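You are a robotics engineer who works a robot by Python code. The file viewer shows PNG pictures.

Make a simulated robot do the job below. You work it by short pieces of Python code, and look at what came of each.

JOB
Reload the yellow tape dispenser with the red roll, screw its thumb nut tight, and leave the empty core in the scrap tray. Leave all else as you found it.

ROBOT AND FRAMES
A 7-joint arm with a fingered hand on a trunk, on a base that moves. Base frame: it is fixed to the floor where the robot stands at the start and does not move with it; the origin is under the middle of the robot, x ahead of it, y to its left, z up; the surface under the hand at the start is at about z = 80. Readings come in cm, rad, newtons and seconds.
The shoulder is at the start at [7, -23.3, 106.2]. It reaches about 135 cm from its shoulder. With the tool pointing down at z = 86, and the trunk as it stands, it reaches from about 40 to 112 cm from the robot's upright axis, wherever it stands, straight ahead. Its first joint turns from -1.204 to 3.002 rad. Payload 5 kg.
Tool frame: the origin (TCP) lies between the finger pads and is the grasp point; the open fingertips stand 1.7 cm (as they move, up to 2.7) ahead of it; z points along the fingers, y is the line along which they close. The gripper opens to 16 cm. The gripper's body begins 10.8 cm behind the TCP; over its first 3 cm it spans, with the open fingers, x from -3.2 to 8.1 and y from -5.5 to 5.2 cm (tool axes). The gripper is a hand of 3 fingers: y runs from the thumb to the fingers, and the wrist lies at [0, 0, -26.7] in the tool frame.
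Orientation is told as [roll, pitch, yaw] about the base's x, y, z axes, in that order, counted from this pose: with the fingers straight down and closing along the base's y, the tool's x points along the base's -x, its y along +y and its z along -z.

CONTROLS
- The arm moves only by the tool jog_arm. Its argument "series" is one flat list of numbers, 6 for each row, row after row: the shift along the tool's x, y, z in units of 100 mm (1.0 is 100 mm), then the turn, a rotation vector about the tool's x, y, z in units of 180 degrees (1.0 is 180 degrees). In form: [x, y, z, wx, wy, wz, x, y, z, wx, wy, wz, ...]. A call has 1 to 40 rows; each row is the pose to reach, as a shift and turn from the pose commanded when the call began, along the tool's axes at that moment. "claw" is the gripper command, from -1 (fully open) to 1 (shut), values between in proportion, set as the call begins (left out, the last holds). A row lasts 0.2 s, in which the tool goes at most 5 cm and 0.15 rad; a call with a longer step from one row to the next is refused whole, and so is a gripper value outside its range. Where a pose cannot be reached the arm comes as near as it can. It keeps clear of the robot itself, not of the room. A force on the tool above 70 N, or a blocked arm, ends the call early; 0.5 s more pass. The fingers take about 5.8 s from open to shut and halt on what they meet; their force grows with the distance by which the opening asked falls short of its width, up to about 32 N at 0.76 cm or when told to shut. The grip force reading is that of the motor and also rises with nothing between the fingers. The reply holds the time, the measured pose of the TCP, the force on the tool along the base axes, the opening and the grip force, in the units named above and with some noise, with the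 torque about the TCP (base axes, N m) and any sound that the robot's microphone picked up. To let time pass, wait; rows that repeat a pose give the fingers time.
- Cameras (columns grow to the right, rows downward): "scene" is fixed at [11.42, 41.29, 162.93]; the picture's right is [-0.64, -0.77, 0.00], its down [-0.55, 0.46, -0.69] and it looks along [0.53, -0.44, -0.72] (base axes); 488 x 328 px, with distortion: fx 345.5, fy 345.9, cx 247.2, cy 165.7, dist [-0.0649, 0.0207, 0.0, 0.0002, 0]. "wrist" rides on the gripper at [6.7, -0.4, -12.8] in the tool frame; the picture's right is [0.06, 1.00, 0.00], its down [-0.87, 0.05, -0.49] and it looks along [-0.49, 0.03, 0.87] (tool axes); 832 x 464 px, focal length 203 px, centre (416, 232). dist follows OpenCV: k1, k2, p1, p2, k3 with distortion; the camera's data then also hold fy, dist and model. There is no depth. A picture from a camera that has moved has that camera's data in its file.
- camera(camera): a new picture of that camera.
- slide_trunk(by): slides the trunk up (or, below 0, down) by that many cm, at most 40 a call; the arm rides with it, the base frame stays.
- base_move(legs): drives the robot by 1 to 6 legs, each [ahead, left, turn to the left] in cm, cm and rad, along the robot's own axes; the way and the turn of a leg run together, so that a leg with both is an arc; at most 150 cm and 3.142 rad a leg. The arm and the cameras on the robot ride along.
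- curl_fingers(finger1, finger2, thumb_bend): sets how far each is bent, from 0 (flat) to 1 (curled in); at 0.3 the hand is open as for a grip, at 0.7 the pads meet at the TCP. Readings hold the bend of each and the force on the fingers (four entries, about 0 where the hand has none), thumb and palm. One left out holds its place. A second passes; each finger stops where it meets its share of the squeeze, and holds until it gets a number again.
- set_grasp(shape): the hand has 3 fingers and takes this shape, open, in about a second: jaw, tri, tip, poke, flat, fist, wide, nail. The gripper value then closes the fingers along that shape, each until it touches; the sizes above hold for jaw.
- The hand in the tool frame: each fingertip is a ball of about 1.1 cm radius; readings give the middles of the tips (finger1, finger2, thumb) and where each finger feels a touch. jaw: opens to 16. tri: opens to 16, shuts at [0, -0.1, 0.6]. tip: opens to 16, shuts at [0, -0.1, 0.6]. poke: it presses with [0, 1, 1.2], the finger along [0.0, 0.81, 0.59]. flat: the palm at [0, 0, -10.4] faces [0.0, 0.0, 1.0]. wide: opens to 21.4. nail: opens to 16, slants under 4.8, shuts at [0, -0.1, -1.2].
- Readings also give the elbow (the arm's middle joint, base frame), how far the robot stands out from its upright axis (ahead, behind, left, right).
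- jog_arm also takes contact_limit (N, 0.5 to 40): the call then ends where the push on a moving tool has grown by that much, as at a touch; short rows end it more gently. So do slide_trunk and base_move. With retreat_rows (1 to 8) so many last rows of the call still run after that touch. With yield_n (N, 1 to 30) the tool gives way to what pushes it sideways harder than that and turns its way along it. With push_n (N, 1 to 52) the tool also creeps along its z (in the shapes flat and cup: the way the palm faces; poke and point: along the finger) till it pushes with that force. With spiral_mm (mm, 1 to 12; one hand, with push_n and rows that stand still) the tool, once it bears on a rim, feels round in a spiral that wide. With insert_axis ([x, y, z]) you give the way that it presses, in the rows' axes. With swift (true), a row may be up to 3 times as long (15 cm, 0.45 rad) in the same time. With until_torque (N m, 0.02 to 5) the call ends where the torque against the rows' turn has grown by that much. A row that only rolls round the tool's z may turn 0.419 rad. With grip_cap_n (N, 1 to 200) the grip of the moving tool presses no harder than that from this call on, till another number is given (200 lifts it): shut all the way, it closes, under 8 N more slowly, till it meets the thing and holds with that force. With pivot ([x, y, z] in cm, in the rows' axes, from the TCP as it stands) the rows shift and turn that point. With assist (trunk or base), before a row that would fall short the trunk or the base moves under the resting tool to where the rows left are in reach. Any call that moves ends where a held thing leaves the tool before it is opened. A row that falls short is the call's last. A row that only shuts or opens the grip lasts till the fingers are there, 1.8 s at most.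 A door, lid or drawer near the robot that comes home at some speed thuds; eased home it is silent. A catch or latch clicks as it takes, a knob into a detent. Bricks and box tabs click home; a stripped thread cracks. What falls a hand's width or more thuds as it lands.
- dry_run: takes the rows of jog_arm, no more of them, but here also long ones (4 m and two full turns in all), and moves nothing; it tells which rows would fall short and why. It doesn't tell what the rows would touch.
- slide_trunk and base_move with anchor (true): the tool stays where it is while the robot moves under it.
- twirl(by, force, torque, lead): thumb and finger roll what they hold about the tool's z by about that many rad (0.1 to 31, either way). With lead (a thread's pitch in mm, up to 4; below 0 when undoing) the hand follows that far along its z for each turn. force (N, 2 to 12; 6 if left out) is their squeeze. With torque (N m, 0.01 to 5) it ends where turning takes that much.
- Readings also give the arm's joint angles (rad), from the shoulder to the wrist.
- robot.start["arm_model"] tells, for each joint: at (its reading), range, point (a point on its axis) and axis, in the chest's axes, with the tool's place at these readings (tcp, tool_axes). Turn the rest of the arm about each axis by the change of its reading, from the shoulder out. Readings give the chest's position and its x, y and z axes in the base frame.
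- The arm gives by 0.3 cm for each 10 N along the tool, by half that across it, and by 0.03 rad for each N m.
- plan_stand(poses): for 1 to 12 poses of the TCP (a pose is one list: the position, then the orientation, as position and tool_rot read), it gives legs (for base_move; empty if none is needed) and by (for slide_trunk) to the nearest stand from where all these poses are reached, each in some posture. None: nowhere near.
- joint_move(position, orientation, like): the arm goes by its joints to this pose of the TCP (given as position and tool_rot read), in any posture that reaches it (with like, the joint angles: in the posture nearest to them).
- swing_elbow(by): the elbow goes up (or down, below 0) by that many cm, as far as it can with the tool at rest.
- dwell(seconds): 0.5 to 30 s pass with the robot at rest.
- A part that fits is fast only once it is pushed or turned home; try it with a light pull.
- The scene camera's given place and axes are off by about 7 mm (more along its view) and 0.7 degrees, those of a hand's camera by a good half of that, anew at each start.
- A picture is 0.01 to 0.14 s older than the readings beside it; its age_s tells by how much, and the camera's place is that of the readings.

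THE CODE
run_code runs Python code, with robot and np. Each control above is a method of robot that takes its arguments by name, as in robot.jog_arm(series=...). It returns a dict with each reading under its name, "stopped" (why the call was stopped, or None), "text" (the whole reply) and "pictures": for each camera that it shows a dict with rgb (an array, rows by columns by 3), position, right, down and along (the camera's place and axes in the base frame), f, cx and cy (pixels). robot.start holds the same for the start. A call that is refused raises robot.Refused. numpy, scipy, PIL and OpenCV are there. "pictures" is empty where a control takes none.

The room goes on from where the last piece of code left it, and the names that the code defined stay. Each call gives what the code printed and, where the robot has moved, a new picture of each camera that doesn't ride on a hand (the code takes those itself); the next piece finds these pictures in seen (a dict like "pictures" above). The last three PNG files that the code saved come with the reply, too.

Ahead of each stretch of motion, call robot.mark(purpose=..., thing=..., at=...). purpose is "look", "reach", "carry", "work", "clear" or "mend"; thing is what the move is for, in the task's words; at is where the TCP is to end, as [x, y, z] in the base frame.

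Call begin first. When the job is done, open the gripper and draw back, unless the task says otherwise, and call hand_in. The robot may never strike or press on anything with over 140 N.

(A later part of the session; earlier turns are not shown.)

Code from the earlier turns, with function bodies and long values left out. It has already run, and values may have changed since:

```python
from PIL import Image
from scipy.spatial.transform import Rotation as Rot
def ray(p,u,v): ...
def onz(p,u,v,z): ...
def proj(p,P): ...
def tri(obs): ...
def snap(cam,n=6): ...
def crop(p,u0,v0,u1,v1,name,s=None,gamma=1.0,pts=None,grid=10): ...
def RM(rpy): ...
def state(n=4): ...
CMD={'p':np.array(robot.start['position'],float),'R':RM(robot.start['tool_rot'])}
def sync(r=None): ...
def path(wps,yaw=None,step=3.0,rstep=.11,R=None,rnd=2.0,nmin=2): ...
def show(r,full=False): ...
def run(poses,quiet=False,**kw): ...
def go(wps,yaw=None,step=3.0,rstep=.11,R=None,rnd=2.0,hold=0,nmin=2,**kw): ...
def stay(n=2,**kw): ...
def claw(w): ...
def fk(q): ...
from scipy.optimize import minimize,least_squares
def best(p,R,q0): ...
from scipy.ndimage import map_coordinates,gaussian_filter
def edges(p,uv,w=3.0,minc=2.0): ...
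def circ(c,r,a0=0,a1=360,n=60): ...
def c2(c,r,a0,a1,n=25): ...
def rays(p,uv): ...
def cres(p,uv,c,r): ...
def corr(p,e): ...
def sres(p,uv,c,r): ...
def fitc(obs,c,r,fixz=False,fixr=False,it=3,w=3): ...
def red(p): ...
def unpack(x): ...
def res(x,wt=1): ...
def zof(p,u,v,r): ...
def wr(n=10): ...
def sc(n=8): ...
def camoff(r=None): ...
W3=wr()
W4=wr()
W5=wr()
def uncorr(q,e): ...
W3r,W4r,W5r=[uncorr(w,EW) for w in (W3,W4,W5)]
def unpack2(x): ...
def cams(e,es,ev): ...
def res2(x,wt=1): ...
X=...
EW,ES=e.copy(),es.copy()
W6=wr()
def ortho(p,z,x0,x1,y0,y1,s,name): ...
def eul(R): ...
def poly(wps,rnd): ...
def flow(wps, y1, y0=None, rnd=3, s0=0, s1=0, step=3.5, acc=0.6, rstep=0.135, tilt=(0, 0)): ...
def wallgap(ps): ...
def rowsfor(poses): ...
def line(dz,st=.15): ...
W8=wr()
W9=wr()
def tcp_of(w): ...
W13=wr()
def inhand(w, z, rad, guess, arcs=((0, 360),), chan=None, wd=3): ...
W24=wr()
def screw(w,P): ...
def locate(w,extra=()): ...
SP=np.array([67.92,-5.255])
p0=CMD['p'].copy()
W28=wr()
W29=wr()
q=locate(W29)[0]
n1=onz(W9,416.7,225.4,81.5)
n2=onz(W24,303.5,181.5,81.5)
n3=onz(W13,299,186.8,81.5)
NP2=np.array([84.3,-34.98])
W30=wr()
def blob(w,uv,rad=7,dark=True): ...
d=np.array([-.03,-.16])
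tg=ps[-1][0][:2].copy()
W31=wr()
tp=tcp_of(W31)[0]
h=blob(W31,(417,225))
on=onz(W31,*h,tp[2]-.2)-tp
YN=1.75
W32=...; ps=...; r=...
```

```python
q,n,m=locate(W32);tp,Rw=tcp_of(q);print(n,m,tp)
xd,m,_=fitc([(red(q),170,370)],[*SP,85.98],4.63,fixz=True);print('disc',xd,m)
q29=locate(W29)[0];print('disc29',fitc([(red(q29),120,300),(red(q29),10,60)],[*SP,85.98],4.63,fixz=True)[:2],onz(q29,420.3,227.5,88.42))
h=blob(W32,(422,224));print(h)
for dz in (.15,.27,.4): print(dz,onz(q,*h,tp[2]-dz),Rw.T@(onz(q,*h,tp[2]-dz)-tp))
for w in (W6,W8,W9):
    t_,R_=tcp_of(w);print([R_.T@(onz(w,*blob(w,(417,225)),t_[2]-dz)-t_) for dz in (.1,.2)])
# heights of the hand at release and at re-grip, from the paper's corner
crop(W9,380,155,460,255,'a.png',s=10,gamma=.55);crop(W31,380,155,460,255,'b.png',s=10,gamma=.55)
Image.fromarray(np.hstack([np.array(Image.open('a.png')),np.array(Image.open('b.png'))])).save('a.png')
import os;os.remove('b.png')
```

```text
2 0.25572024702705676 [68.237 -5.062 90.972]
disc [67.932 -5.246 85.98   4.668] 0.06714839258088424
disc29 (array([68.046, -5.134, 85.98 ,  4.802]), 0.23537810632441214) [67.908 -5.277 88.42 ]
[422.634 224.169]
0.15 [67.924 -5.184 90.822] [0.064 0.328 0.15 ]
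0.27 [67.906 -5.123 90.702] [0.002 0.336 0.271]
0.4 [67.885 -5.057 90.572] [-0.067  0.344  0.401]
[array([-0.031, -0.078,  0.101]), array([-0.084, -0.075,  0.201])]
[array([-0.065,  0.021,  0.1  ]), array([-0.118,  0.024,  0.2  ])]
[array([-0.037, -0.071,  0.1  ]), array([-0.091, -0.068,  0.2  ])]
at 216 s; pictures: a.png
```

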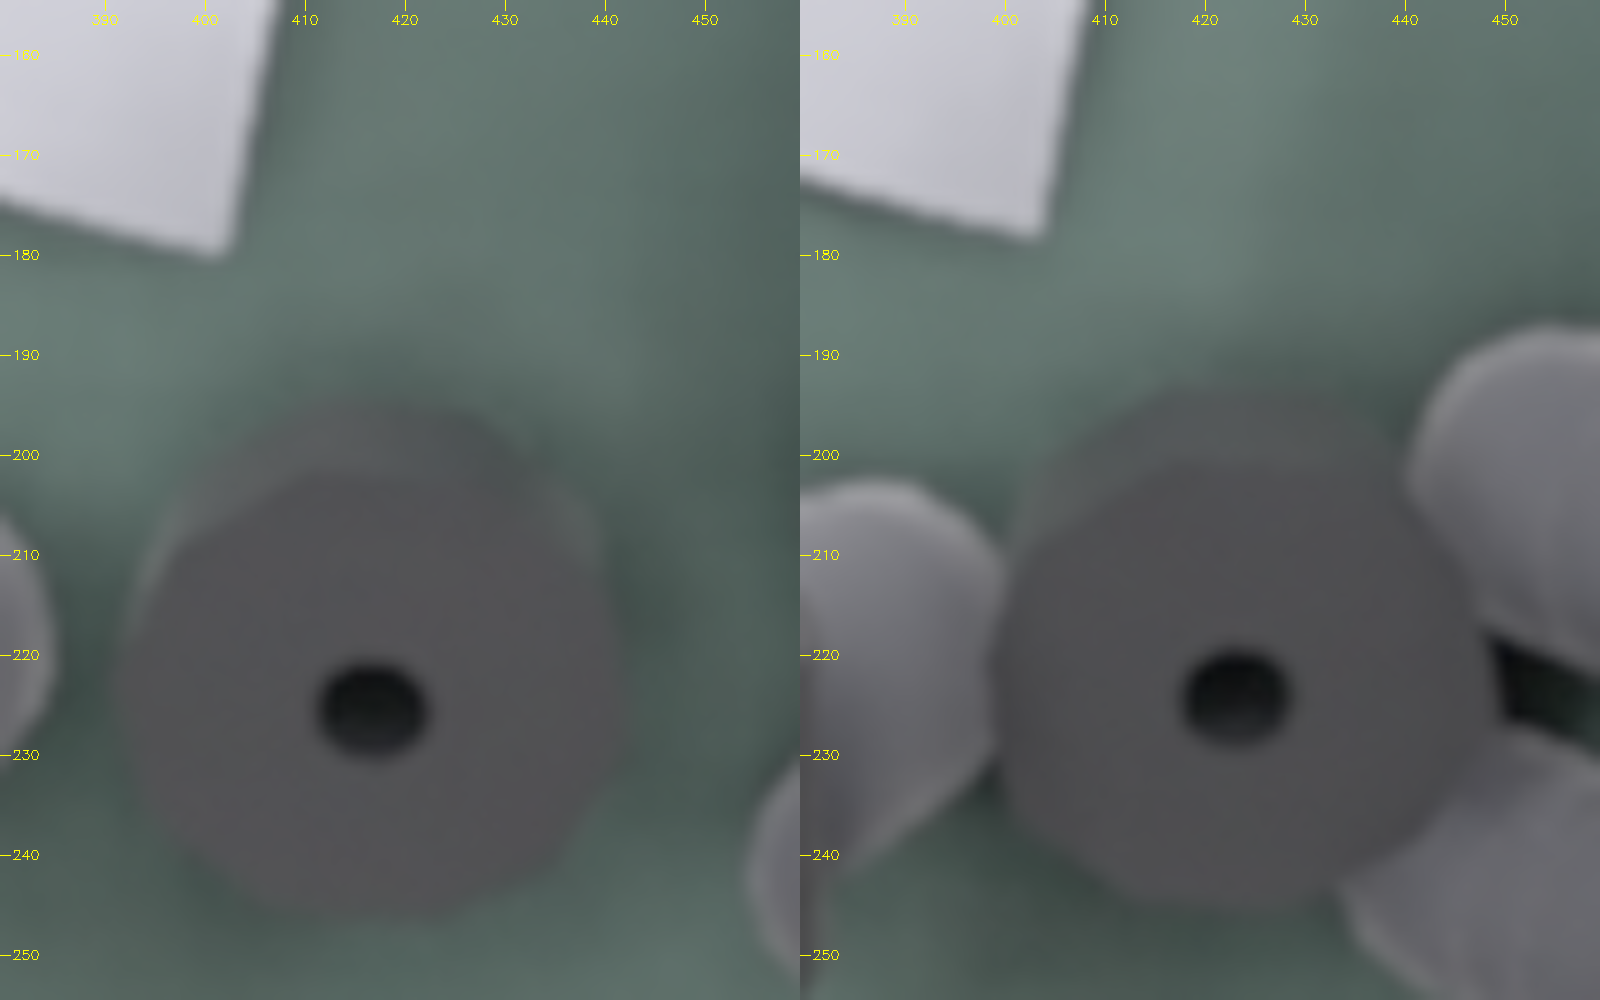

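```python
d=np.array([0,-.10]);p0=CMD['p'].copy();tg=p0[:2]+d
ps=[(np.array([*tg,p0[2]-.11*k]),CMD['R']) for k in range(1,19)]
r=run(ps,contact_limit=3);CMD['p'][:2]=tg
def nutstate(name='w.png'):
    w=wr()
    try: q=locate(w)[0]
    except Exception: q=w
    tp,Rw=tcp_of(q);h=blob(w,(420,224))
    zs=np.arange(88.3,91.5,.01);dd=np.linalg.norm(proj(q,np.c_[np.tile(SP,(len(zs),1)),zs])-h,axis=1)
    print('tcp',tp,'hole px',h,'if held',onz(q,*h,tp[2]-.2),'if on axis z',zs[dd.argmin()],dd.min())
    crop(w,330,120,510,290,name,s=7,gamma=.7);return w,tp
W33,tp=nutstate()
```

```text
clock: 218.3
position: [68.24, -5.31, 90.35]
tool_rot: [0.001, -0.003, 1.751]
ft_force: [-0.6, -0.1, 0.1]
ft_torque: [0.02, 0.06, -0.01]
opening: 2.53
grasp_force: 9.8
finger forces: [5.5, 4.5, 0.0, 0.0, 9.4, 0.0]
fingertips: [[1.49, 2.55, 0.62], [-1.53, 2.27, 0.65], [0.04, -2.28, 0.5]]
touch: [[1.04, 1.82, 0.48], [-1.03, 1.53, 0.65], [0.07, -1.39, 0.59]]
joint angles: [-0.41, 2.346, 0.354, 2.039, -1.063, 0.529, -0.663]
joints allow a turn about the tool's z of: [3.665, -2.269]
robot x, y, heading: [-2.27, 28.14, 0.177]
stopped in row 8: the force on the tool changed by as much as was asked; the commanded pose now lies on the row's line, as far along as the tool got
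--
tcp [68.32  -5.116 90.356] hole px [422.75 224.24] if held [67.991 -5.209 90.156] if on axis z 90.20000000000097 1.1819813611339123
at 218 s; pictures: scene, w.png
```

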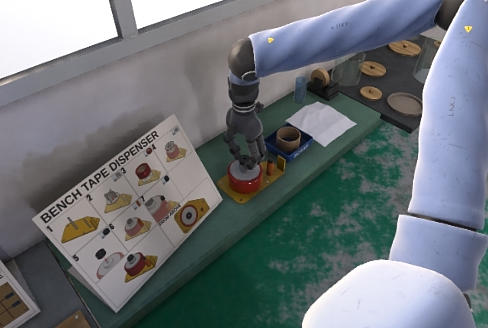

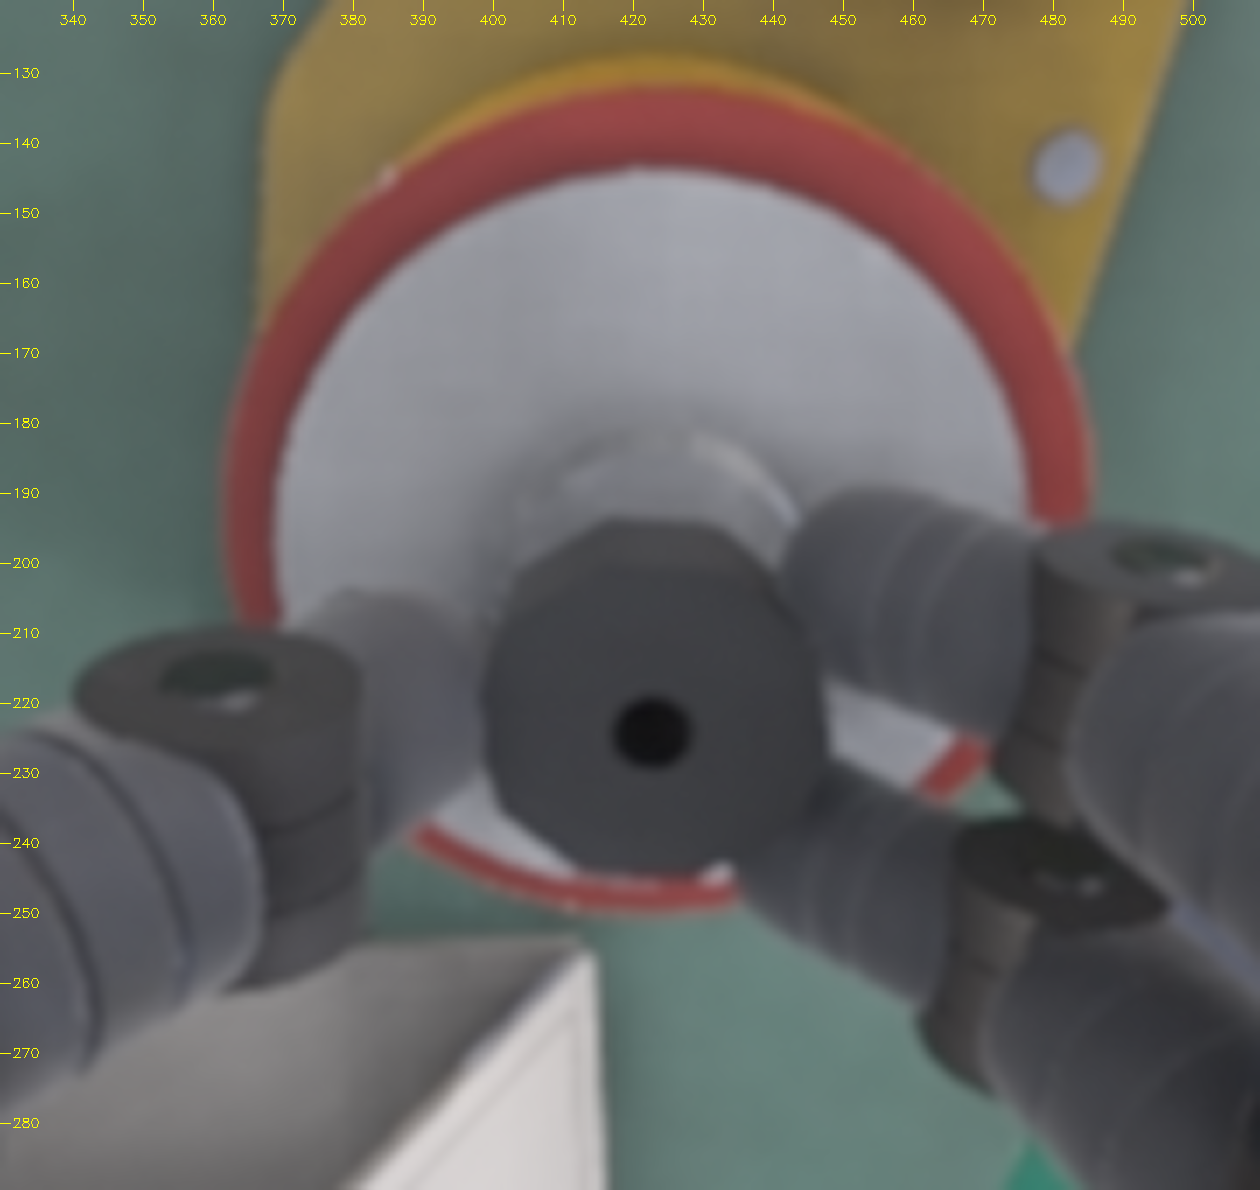

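```python
q=locate(W33)[0];print(fitc([(red(q),170,370)],[*SP,85.98],4.63,fixz=True)[:2])
d=np.array([-.075,-.055]);p0=CMD['p'].copy();tg=p0[:2]+d
ps=[(np.array([*tg,p0[2]-.09*k]),CMD['R']) for k in range(0,13)]
r=run(ps,contact_limit=4);CMD['p'][:2]=tg
W34,tp=nutstate()
```

```text
(array([67.947, -5.243, 85.98 ,  4.654]), 0.08640791555519682)
clock: 220.8
position: [68.18, -5.19, 89.55]
tool_rot: [0.001, -0.005, 1.751]
ft_force: [0.7, 3.6, -1.3]
ft_torque: [0.01, -0.04, 0.0]
opening: 2.53
grasp_force: 10.2
finger forces: [4.9, 5.1, 0.0, 0.0, 10.7, 0.1]
fingertips: [[1.49, 2.38, 0.57], [-1.53, 2.27, 0.65], [0.04, -2.28, 0.5]]
touch: [[0.93, 1.7, 0.62], [-1.0, 1.66, 0.6], [0.0, -1.32, 0.49]]
joint angles: [-0.414, 2.339, 0.351, 2.047, -1.056, 0.517, -0.66]
joints allow a turn about the tool's z of: [3.665, -2.269]
robot x, y, heading: [-2.27, 28.14, 0.177]
stopped in row 10: the force on the tool changed by as much as was asked; the commanded pose now lies on the row's line, as far along as the tool got
--
tcp [68.2   -5.138 89.631] hole px [422.365 224.836] if held [67.885 -5.178 89.431] if on axis z 89.58000000000065 0.19615250259145137
at 221 s; pictures: scene, w.png
```

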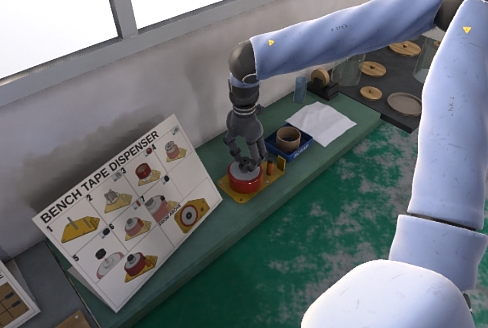

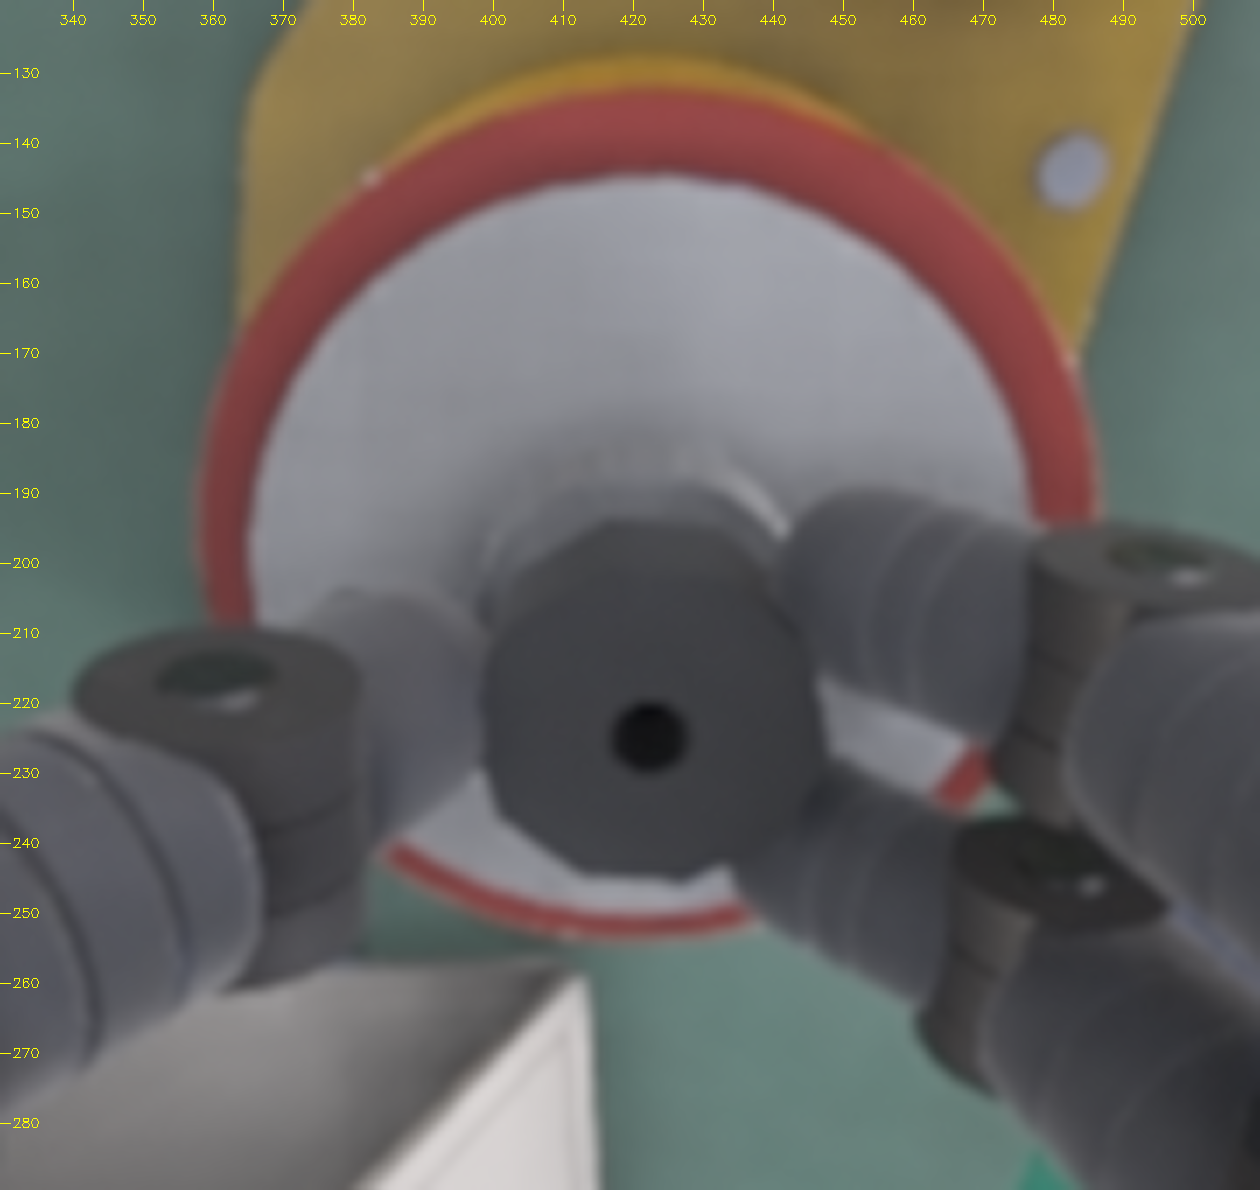

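```python
robot.mark(purpose='work',thing='thumb nut (screw tight)',at=[*SP,89.15])
sh=CMD['R'].T@np.array([0.01,0.07,0]);rows=[]
ang=np.cumsum(np.r_[.06,.11,[.14]*21,.1,.05])
for k,a in enumerate(ang): rows+=list(sh*min(1,(k+1)/2)/10)+[0,0,a/np.pi]
r=robot.jog_arm(series=[float(x) for x in rows],pivot=[0,0.31,0],push_n=2.5,until_torque=0.2);show(r);sync(r)
W35,tp=nutstate()
```

```text
clock: 226.1
position: [67.62, -5.38, 89.41]
tool_rot: [0.0, -0.006, -1.509]
ft_force: [2.0, -4.8, 3.1]
ft_torque: [-0.03, -0.05, 0.04]
opening: 2.54
grasp_force: 10.2
finger forces: [6.1, 6.5, 0.0, 0.1, 8.9, 0.0]
fingertips: [[1.49, 2.38, 0.57], [-1.53, 2.27, 0.65], [0.04, -2.28, 0.5]]
touch: [[0.95, 1.77, 0.61], [-1.02, 1.64, 0.59], [0.02, -1.38, 0.58]]
joint angles: [-0.499, 2.22, 0.543, 2.051, -1.251, 0.456, 2.571]
joints allow a turn about the tool's z of: [0.349, -5.585]
robot x, y, heading: [-2.27, 28.14, 0.177]
--
tcp [67.609 -5.347 89.49 ] hole px [422.811 225.289] if held [67.962 -5.375 89.29 ] if on axis z 89.52000000000062 0.29002589709782856
at 226 s; pictures: scene, w.png
```

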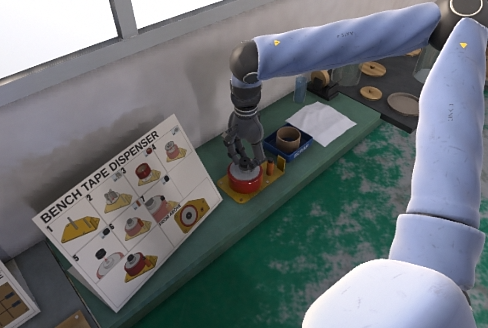

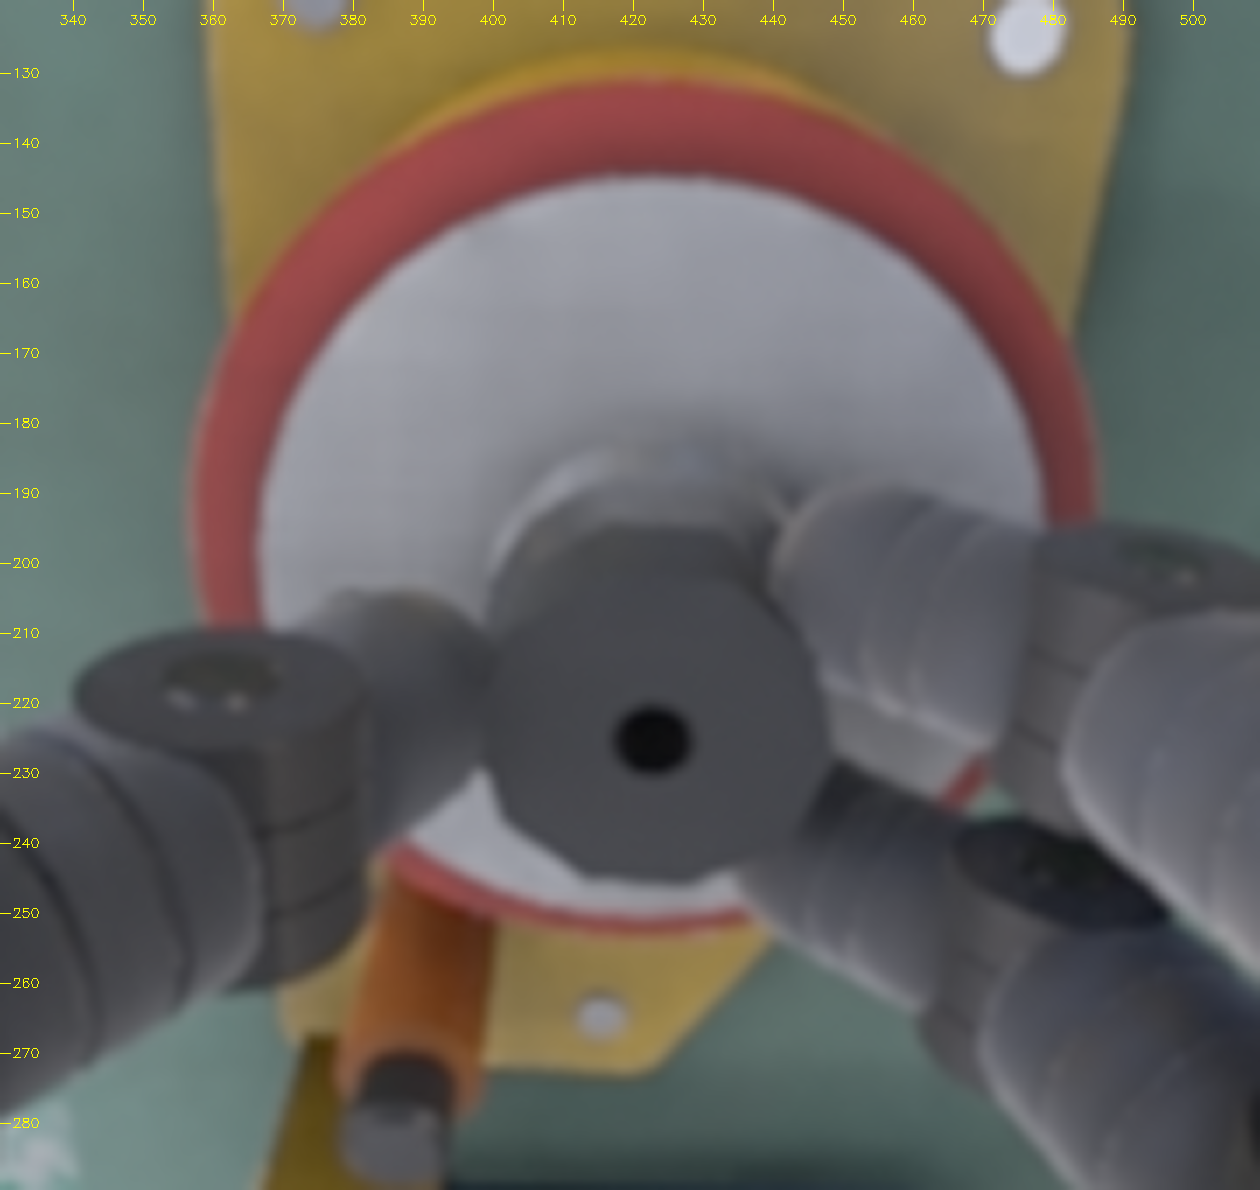

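```python
r=stay(1,claw=claw(4.2),quiet=True);print(r['opening'])
sh=CMD['R'].T@np.array([0.33,-0.02,0.05]);rows=[]
ang=np.cumsum([.05,.14,.28]+[.38]*6+[.28,.16,.07])
for k,a in enumerate(ang): rows+=list(sh*min(1,(k+1)/2)/10)+[0,0,-a/np.pi]
r=robot.jog_arm(series=[float(x) for x in rows]);show(r);sync(r)
W36,tp=nutstate('w2.png')
if np.linalg.norm(tp[:2]-SP)<.2:
    r=robot.twirl(by=31,force=8,lead=1.25,torque=0.35);show(r,True);sync(r)
    W37,tp=nutstate()
```

```text
4.18
clock: 230.8
position: [67.77, -5.35, 89.4]
tool_rot: [0.0, 0.005, 1.752]
ft_force: [1.1, 0.6, -1.3]
ft_torque: [0.03, -0.01, 0.0]
opening: 4.21
grasp_force: 0.2
finger forces: [0.0, 0.1, 0.0, 0.0, 0.1, 0.1]
fingertips: [[1.54, 3.25, 0.55], [-1.5, 3.24, 0.61], [-0.01, -3.28, 0.51]]
joint angles: [-0.407, 2.342, 0.342, 2.058, -1.052, 0.511, -0.654]
joints allow a turn about the tool's z of: [3.665, -2.443]
robot x, y, heading: [-2.27, 28.14, 0.177]
--
tcp [67.84  -5.25  89.543] hole px [417.004 226.091] if held [67.862 -5.106 89.343] if on axis z 89.64000000000068 0.3154459768049295
clock: 292.8
position: [67.93, -5.38, 88.89]
tool_rot: [-0.003, 0.016, -1.575]
ft_force: [0.3, -1.2, 0.3]
mean force: [-0.57, 0.51, -0.1]
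ft_torque: [-0.03, 0.01, -0.01]
opening: 3.82
grasp_force: 0.1
shape: tip
bend: [0.6, 0.61, 0.6]
finger forces: [0.0, 0.0, 0.1, 0.0, 0.0, 0.0]
fingertips: [[1.48, 3.0, 0.71], [-1.51, 2.94, 0.65], [-0.01, -3.21, 0.48]]
joint angles: [-0.452, 2.271, 0.433, 2.046, -1.141, 0.489, 2.649]
elbow: [34.95, -31.78, 137.94]
trunk travel left (down, up): [-44.9, 49.1]
robot x, y, heading: [-2.27, 28.14, 0.177]
stands out: [71.5, 28.0, 28.0, 76.2]
chest position: [-2.13, 27.58, 105.9]
chest axes: [[0.9844, 0.176, -0.0032], [-0.176, 0.9844, 0.005], [0.004, -0.0044, 1.0]]
fingers rolled: 22.166
strokes: 8
--
tcp [67.932 -5.264 88.974] hole px [417.904 227.617] if held [67.953 -5.515 88.774] if on axis z 89.2700000000005 0.2689433300042069
at 293 s; pictures: scene, w2.png, w.png
```

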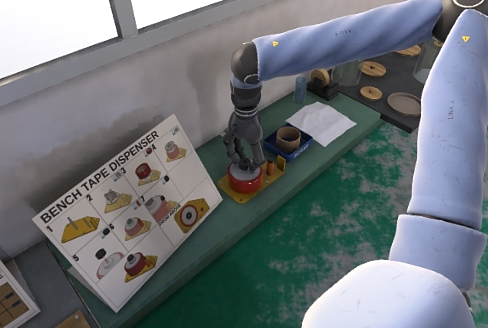

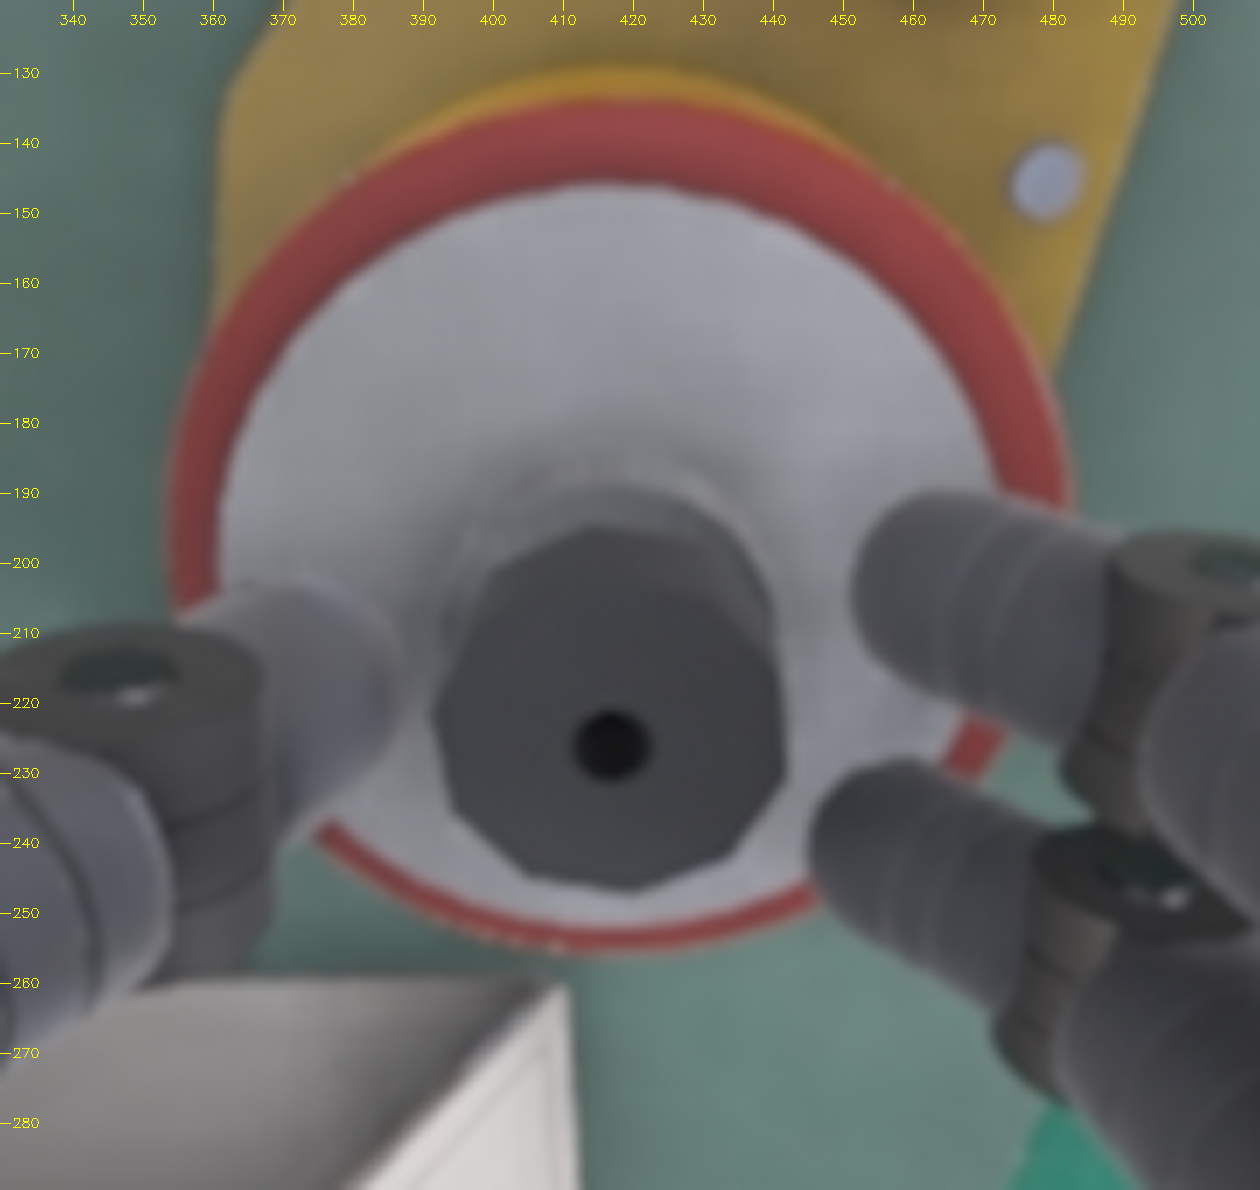

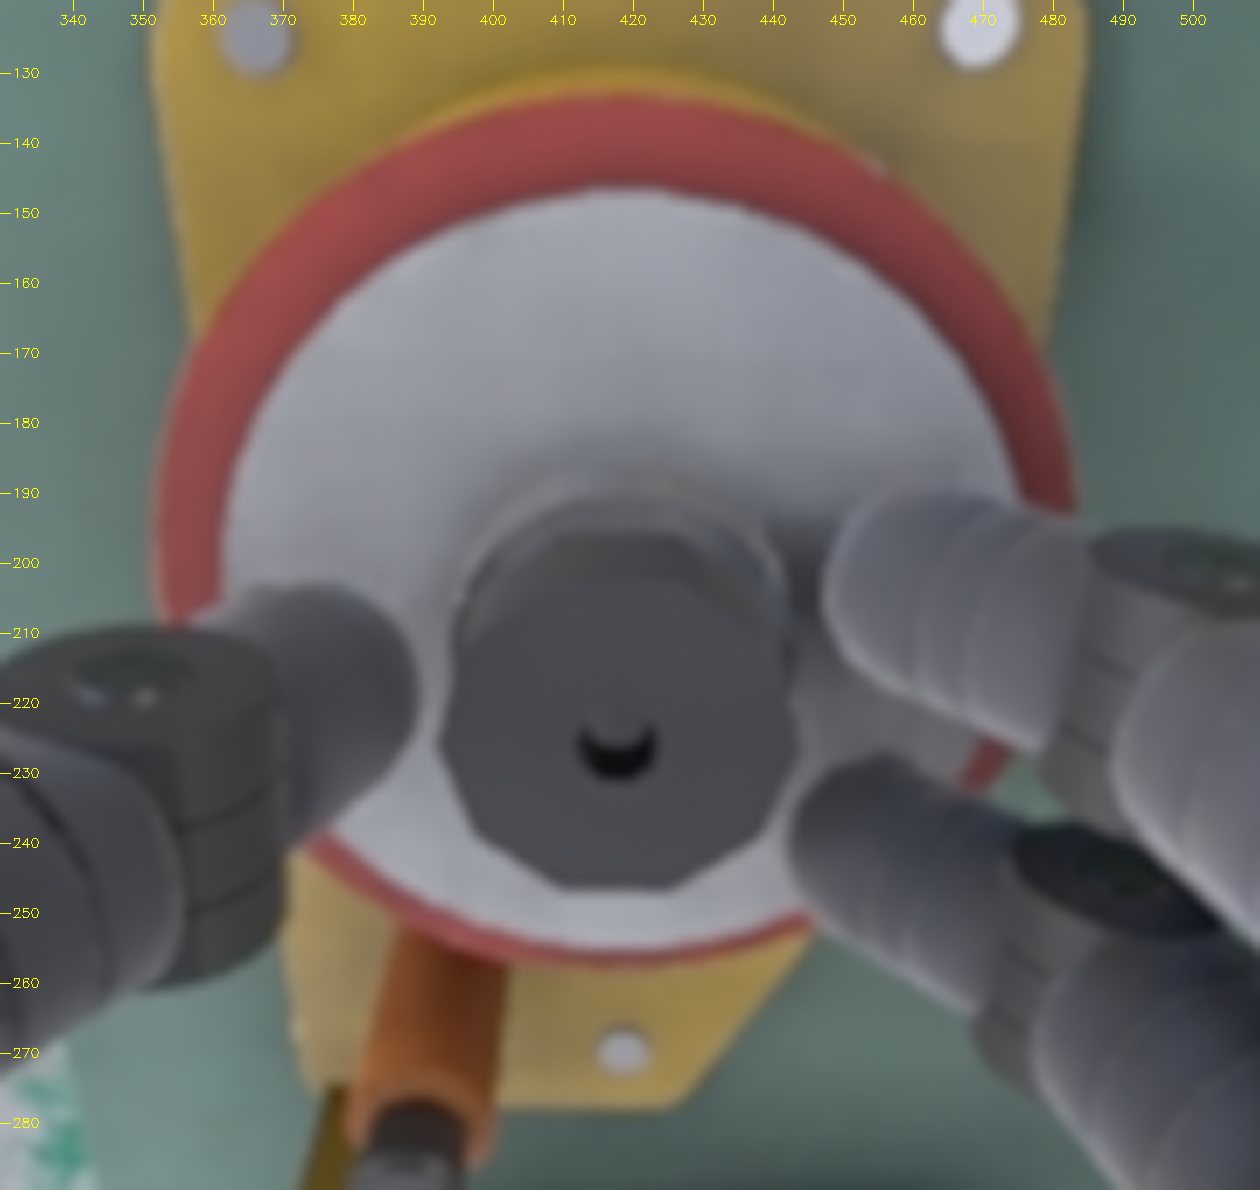

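```python
r=robot.twirl(by=9,force=8,lead=1.25,torque=0.35);show(r,True);sync(r)
W38,tp=nutstate()
```

```text
clock: 326.4
position: [68.15, -5.62, 89.02]
tool_rot: [0.012, -0.012, 0.668]
ft_force: [1.0, -0.3, 0.0]
mean force: [-0.85, -0.55, -0.06]
ft_torque: [-0.02, -0.02, 0.02]
opening: 5.34
grasp_force: 0.1
shape: tip
bend: [0.56, 0.57, 0.57]
finger forces: [0.0, 0.0, 0.1, 0.0, 0.0, 0.0]
fingertips: [[1.63, 3.81, 0.6], [-1.57, 3.74, 0.68], [-0.05, -3.87, 0.44]]
joint angles: [-0.375, 2.4, 0.239, 2.054, -0.932, 0.538, 0.442]
elbow: [33.65, -27.12, 143.39]
trunk travel left (down, up): [-44.9, 49.1]
robot x, y, heading: [-2.27, 28.14, 0.177]
stands out: [69.9, 28.0, 28.0, 71.3]
chest position: [-2.14, 27.6, 105.9]
chest axes: [[0.9844, 0.176, -0.0032], [-0.176, 0.9844, 0.0048], [0.004, -0.0042, 1.0]]
fingers rolled: 5.079
strokes: 4
stopped: the twist at the wrist rose to the torque asked for
--
tcp [68.125 -5.612 89.045] hole px [424.294 228.904] if held [68.089 -5.027 88.845] if on axis z 89.34000000000053 0.46683844379521044
at 326 s; pictures: scene, w.png
```

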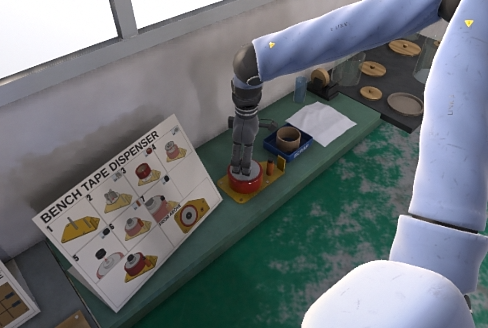

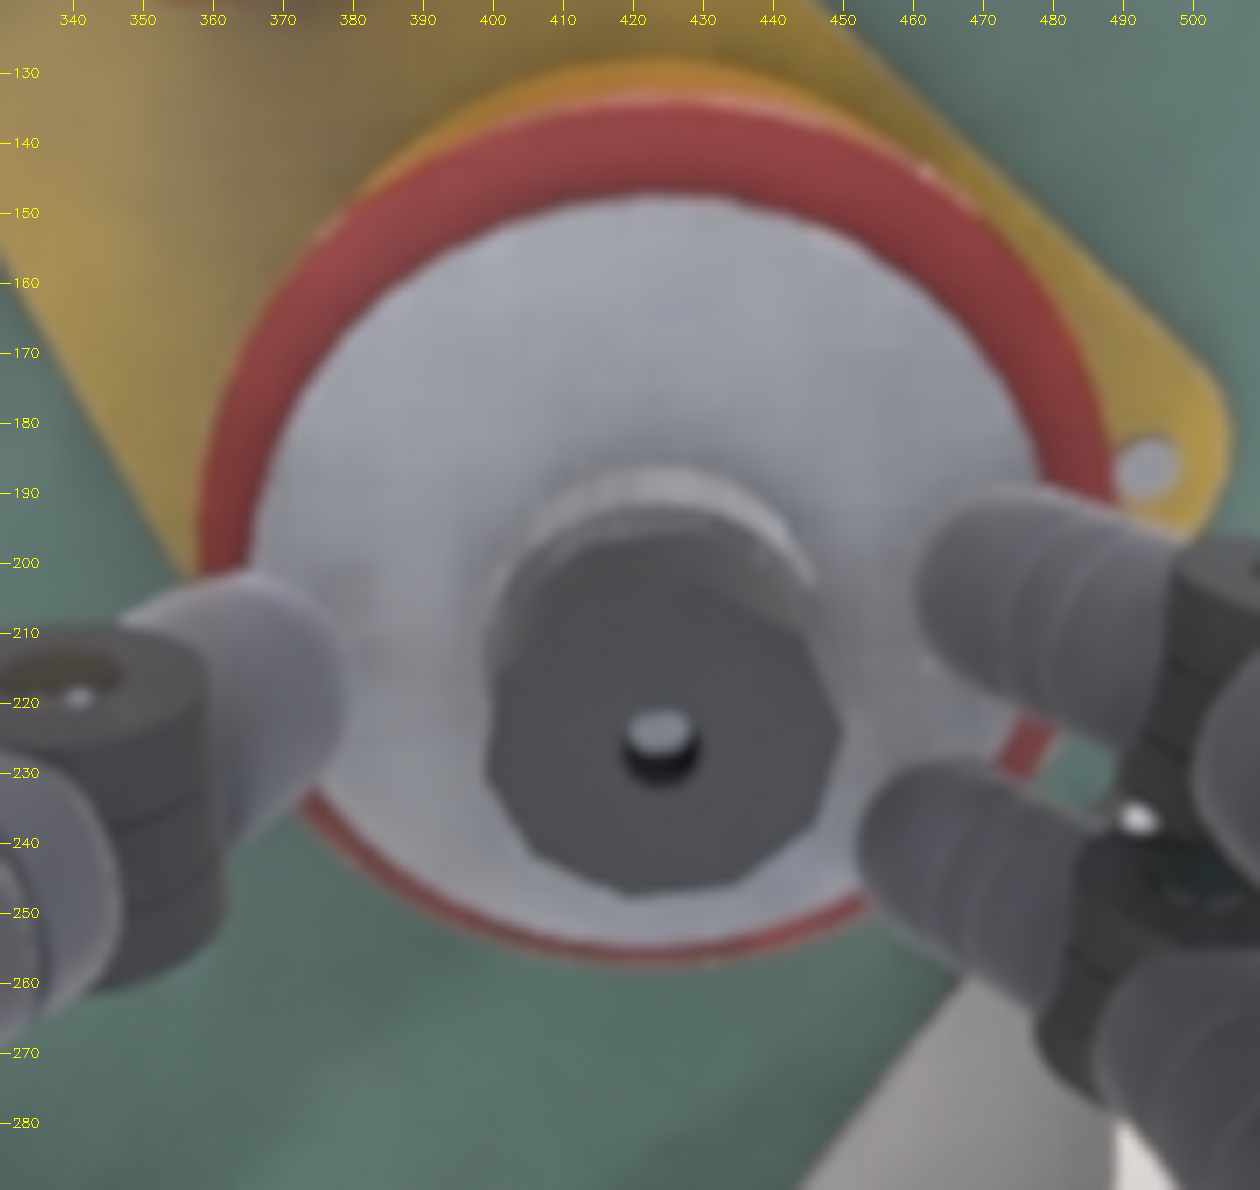

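```python
ims=[]
for nm,w,u,v in [('start',W3,418.4,226),('1turn',W4,416.7,224),('37',W37,417.8,226),('38',W38,424,227)]:
    g=w['rgb'].mean(2);vv=np.arange(v-8,v+9);pr=np.mean([map_coordinates(g,[vv,0*vv+u+du],order=1) for du in (-1,0,1)],0)
    print(nm,vv[0],np.round(pr).astype(int))
    vv=np.arange(v-9,v+36,.05);pr=np.mean([map_coordinates(g,[vv,0*vv+u+du],order=3) for du in (-1,0,1)],0);gr=np.gradient(pr,vv)
    from scipy.signal import find_peaks
    k,_=find_peaks(np.abs(gr),height=8);print('   edges',[(round(vv[i],2),int(gr[i])) for i in k])
    crop(w,int(u)-32,v-45,int(u)+32,v+35,'a.png',s=7,gamma=.7);ims.append(np.array(Image.open('a.png')))
Image.fromarray(np.hstack(ims)).save('a.png')
def fitnut(w,z0=89.1):
    best_=None
    def dec(x,ph_only=None):
        a=x[1]+np.arange(11)*np.pi/5;return np.c_[SP[0]+x[2]+1.76*np.cos(a),SP[1]+x[3]+1.76*np.sin(a),np.full(11,x[0])]
    dirn=SP-w['position'][:2];a0=np.degrees(np.arctan2(dirn[1],dirn[0]))
    E=edges(w,proj(w,circ([*SP,z0],1.72,a0-85,a0+85,70)),2.5);d=rays(w,E);side=np.array([-dirn[1],dirn[0]])/np.linalg.norm(dirn)
    def f(x):
        P=w['position']+d*((x[0]-w['position'][2])/d[:,2])[:,None];v=P[:,:2]-SP-side*x[2];a=np.arctan2(v[:,1],v[:,0])
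        return (np.linalg.norm(v,axis=1)*np.cos((a-x[1])%(np.pi/5)-np.pi/10)-x[3])*13
    ss=[least_squares(f,[z0,ph,0,1.68],loss='soft_l1',f_scale=.2) for ph in (0,.2,.4)];s=min(ss,key=lambda s:s.cost)
    return s.x[0],np.degrees(s.x[1])%36,s.x[2:],np.median(np.abs(s.fun))
for nm,w in [('start',corr(W3r,EW)),('1turn',corr(W4r,EW)),('4turn',corr(W5r,EW)),('36',W36),('37',W37),('38',W38)]:
    q,n,m=locate(w);print(nm,n,fitnut(q,89.5 if nm in('4turn','36') else 89.1))
```

```text
start 218 [ 50  49  54  80 109 121 121 118 100  62  24  12  13  23  38  49  51]
   edges [(np.float64(221.15), 33), (np.float64(227.1), -44), (np.float64(231.6), 16), (np.float64(247.35), 29), (np.float64(254.6), -24)]
1turn 216 [50 50 52 61 71 74 72 60 35 13 10 12 14 27 43 50 51]
   edges [(np.float64(219.15), 11), (np.float64(223.95), -27), (np.float64(229.3), 17), (np.float64(245.15), 28), (np.float64(251.75), -18)]
37 218 [44 44 44 43 42 42 43 39 25  9  5  5  8 25 42 47 46]
   edges [(np.float64(226.2), -17), (np.float64(230.85), 20), (np.float64(246.85), 42), (np.float64(255.05), -42), (np.float64(257.7), 12)]
38 219 [ 49  50  66  89  99 100  98  84  51  20  12  14  19  33  47  51  50]
   edges [(np.float64(221.35), 24), (np.float64(227.05), -36), (np.float64(231.95), 15), (np.float64(247.35), 29), (np.float64(254.6), -28), (np.float64(256.7), 10)]
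start 2 (np.float64(89.08498013612854), np.float64(3.618065725588224), array([0.004, 1.692]), np.float64(0.049395456929244186))
1turn 2 (np.float64(89.22983638163475), np.float64(32.39428623271475), array([0.014, 1.698]), np.float64(0.046893162509237474))
4turn 2 (np.float64(89.52738807452174), np.float64(14.493933920756774), array([-0.002,  1.697]), np.float64(0.05035983541118616))
36 2 (np.float64(89.63056009299429), np.float64(2.6122735166733047), array([0.015, 1.684]), np.float64(0.046273503535511074))
37 3 (np.float64(89.0370397031219), np.float64(2.928831516012894), array([0.01 , 1.697]), np.float64(0.0440260110369578))
38 2 (np.float64(89.04700555899102), np.float64(31.68744275638622), array([0.028, 1.707]), np.float64(0.04876068713006698))
at 326 s; pictures: a.png
```

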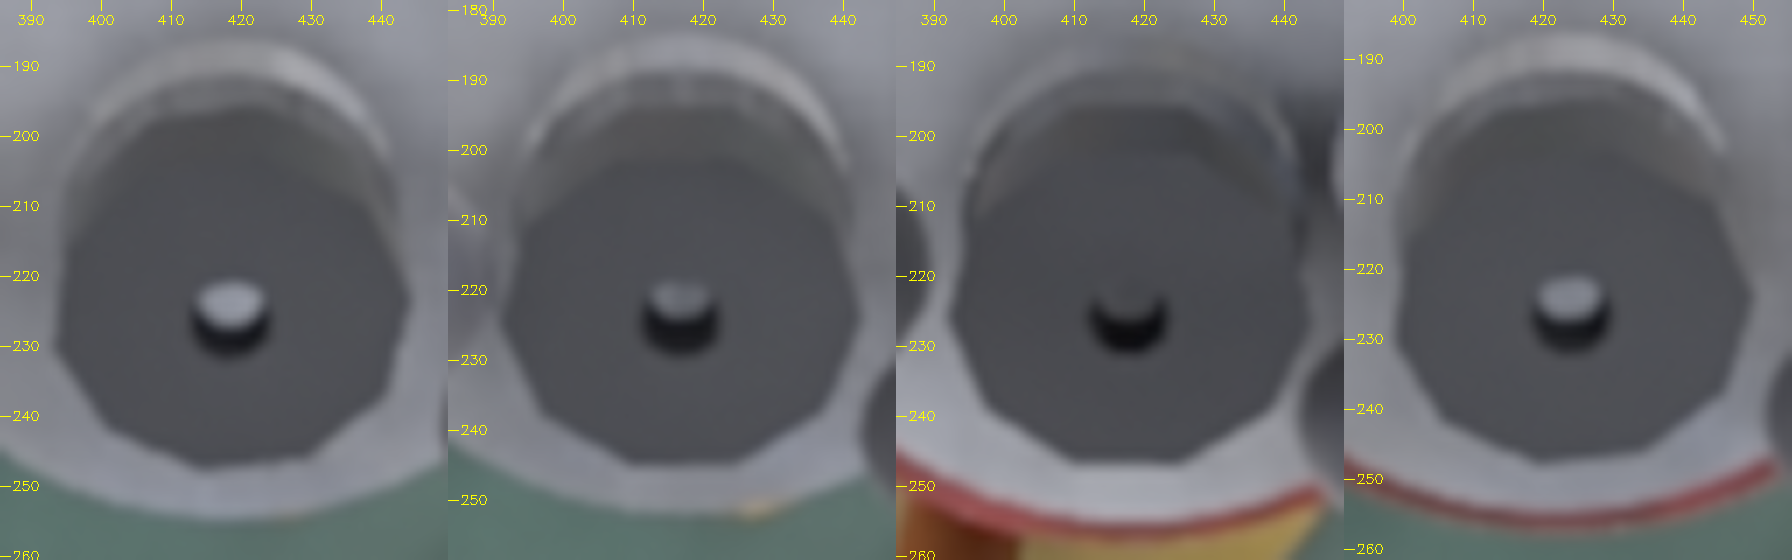

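```python
tgt3=CMD['p']+[*(SP-tp[:2]),0.03]
r=go([tgt3],yaw=0.668,nmin=2,claw=claw(3.9),quiet=True)
r=stay(2,claw=1,grip_cap_n=32)
Wa=wr();print(fitnut(locate(Wa)[0]))
rows=[]
for k in range(1,21): rows+=[0,0,0,0,0,.035*k/np.pi]
r=robot.jog_arm(series=rows,until_torque=0.55);show(r);sync(r)
W39,tp=nutstate();print(fitnut(locate(W39)[0]))
```

```text
clock: 328.9
position: [67.95, -5.47, 88.83]
tool_rot: [-0.001, 0.003, 0.677]
ft_force: [2.1, -1.4, -1.0]
mean force: [0.09, -0.2, 0.17]
ft_torque: [0.0, 0.0, 0.14]
opening: 2.57
grasp_force: 32.1
finger forces: [13.5, 14.2, 0.0, 0.0, 29.5, 0.1]
fingertips: [[1.57, 2.15, 0.57], [-1.55, 2.14, 0.75], [-0.05, -2.46, 0.41]]
touch: [[1.01, 1.61, 0.56], [-1.17, 1.42, 0.55], [0.14, -1.7, 0.44]]
joint angles: [-0.4, 2.372, 0.298, 2.058, -0.998, 0.517, 0.433]
joints allow a turn about the tool's z of: [2.618, -3.491]
robot x, y, heading: [-2.27, 28.14, 0.177]
--
(np.float64(89.03948677153014), np.float64(32.264892197651314), array([0.03 , 1.716]), np.float64(0.07658355905156855))
clock: 335.6
position: [67.71, -5.42, 88.92]
tool_rot: [-0.006, 0.004, -0.013]
ft_force: [-7.8, -0.1, 0.3]
ft_torque: [0.02, 0.04, 0.43]
opening: 2.45
grasp_force: 31.8
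finger forces: [19.3, 14.4, 0.0, 0.0, 27.6, 0.1]
fingertips: [[1.41, 1.91, 0.62], [-1.42, 2.15, 0.61], [-0.05, -2.46, 0.41]]
touch: [[1.23, 1.29, 0.58], [-0.98, 1.58, 0.6], [-0.03, -1.68, 0.42]]
joint angles: [-0.421, 2.335, 0.353, 2.056, -1.063, 0.504, 1.108]
joints allow a turn about the tool's z of: [1.92, -4.189]
robot x, y, heading: [-2.27, 28.14, 0.177]
--
tcp [67.728 -5.331 88.92 ] hole px [418.346 230.867] if held [68.241 -5.268 88.72 ] if on axis z 89.2900000000005 0.41785089192349656
(np.float64(88.98801984882351), np.float64(10.661824461100528), array([-0.011,  1.704]), np.float64(0.057857114904278584))
at 336 s; pictures: scene, w.png
```

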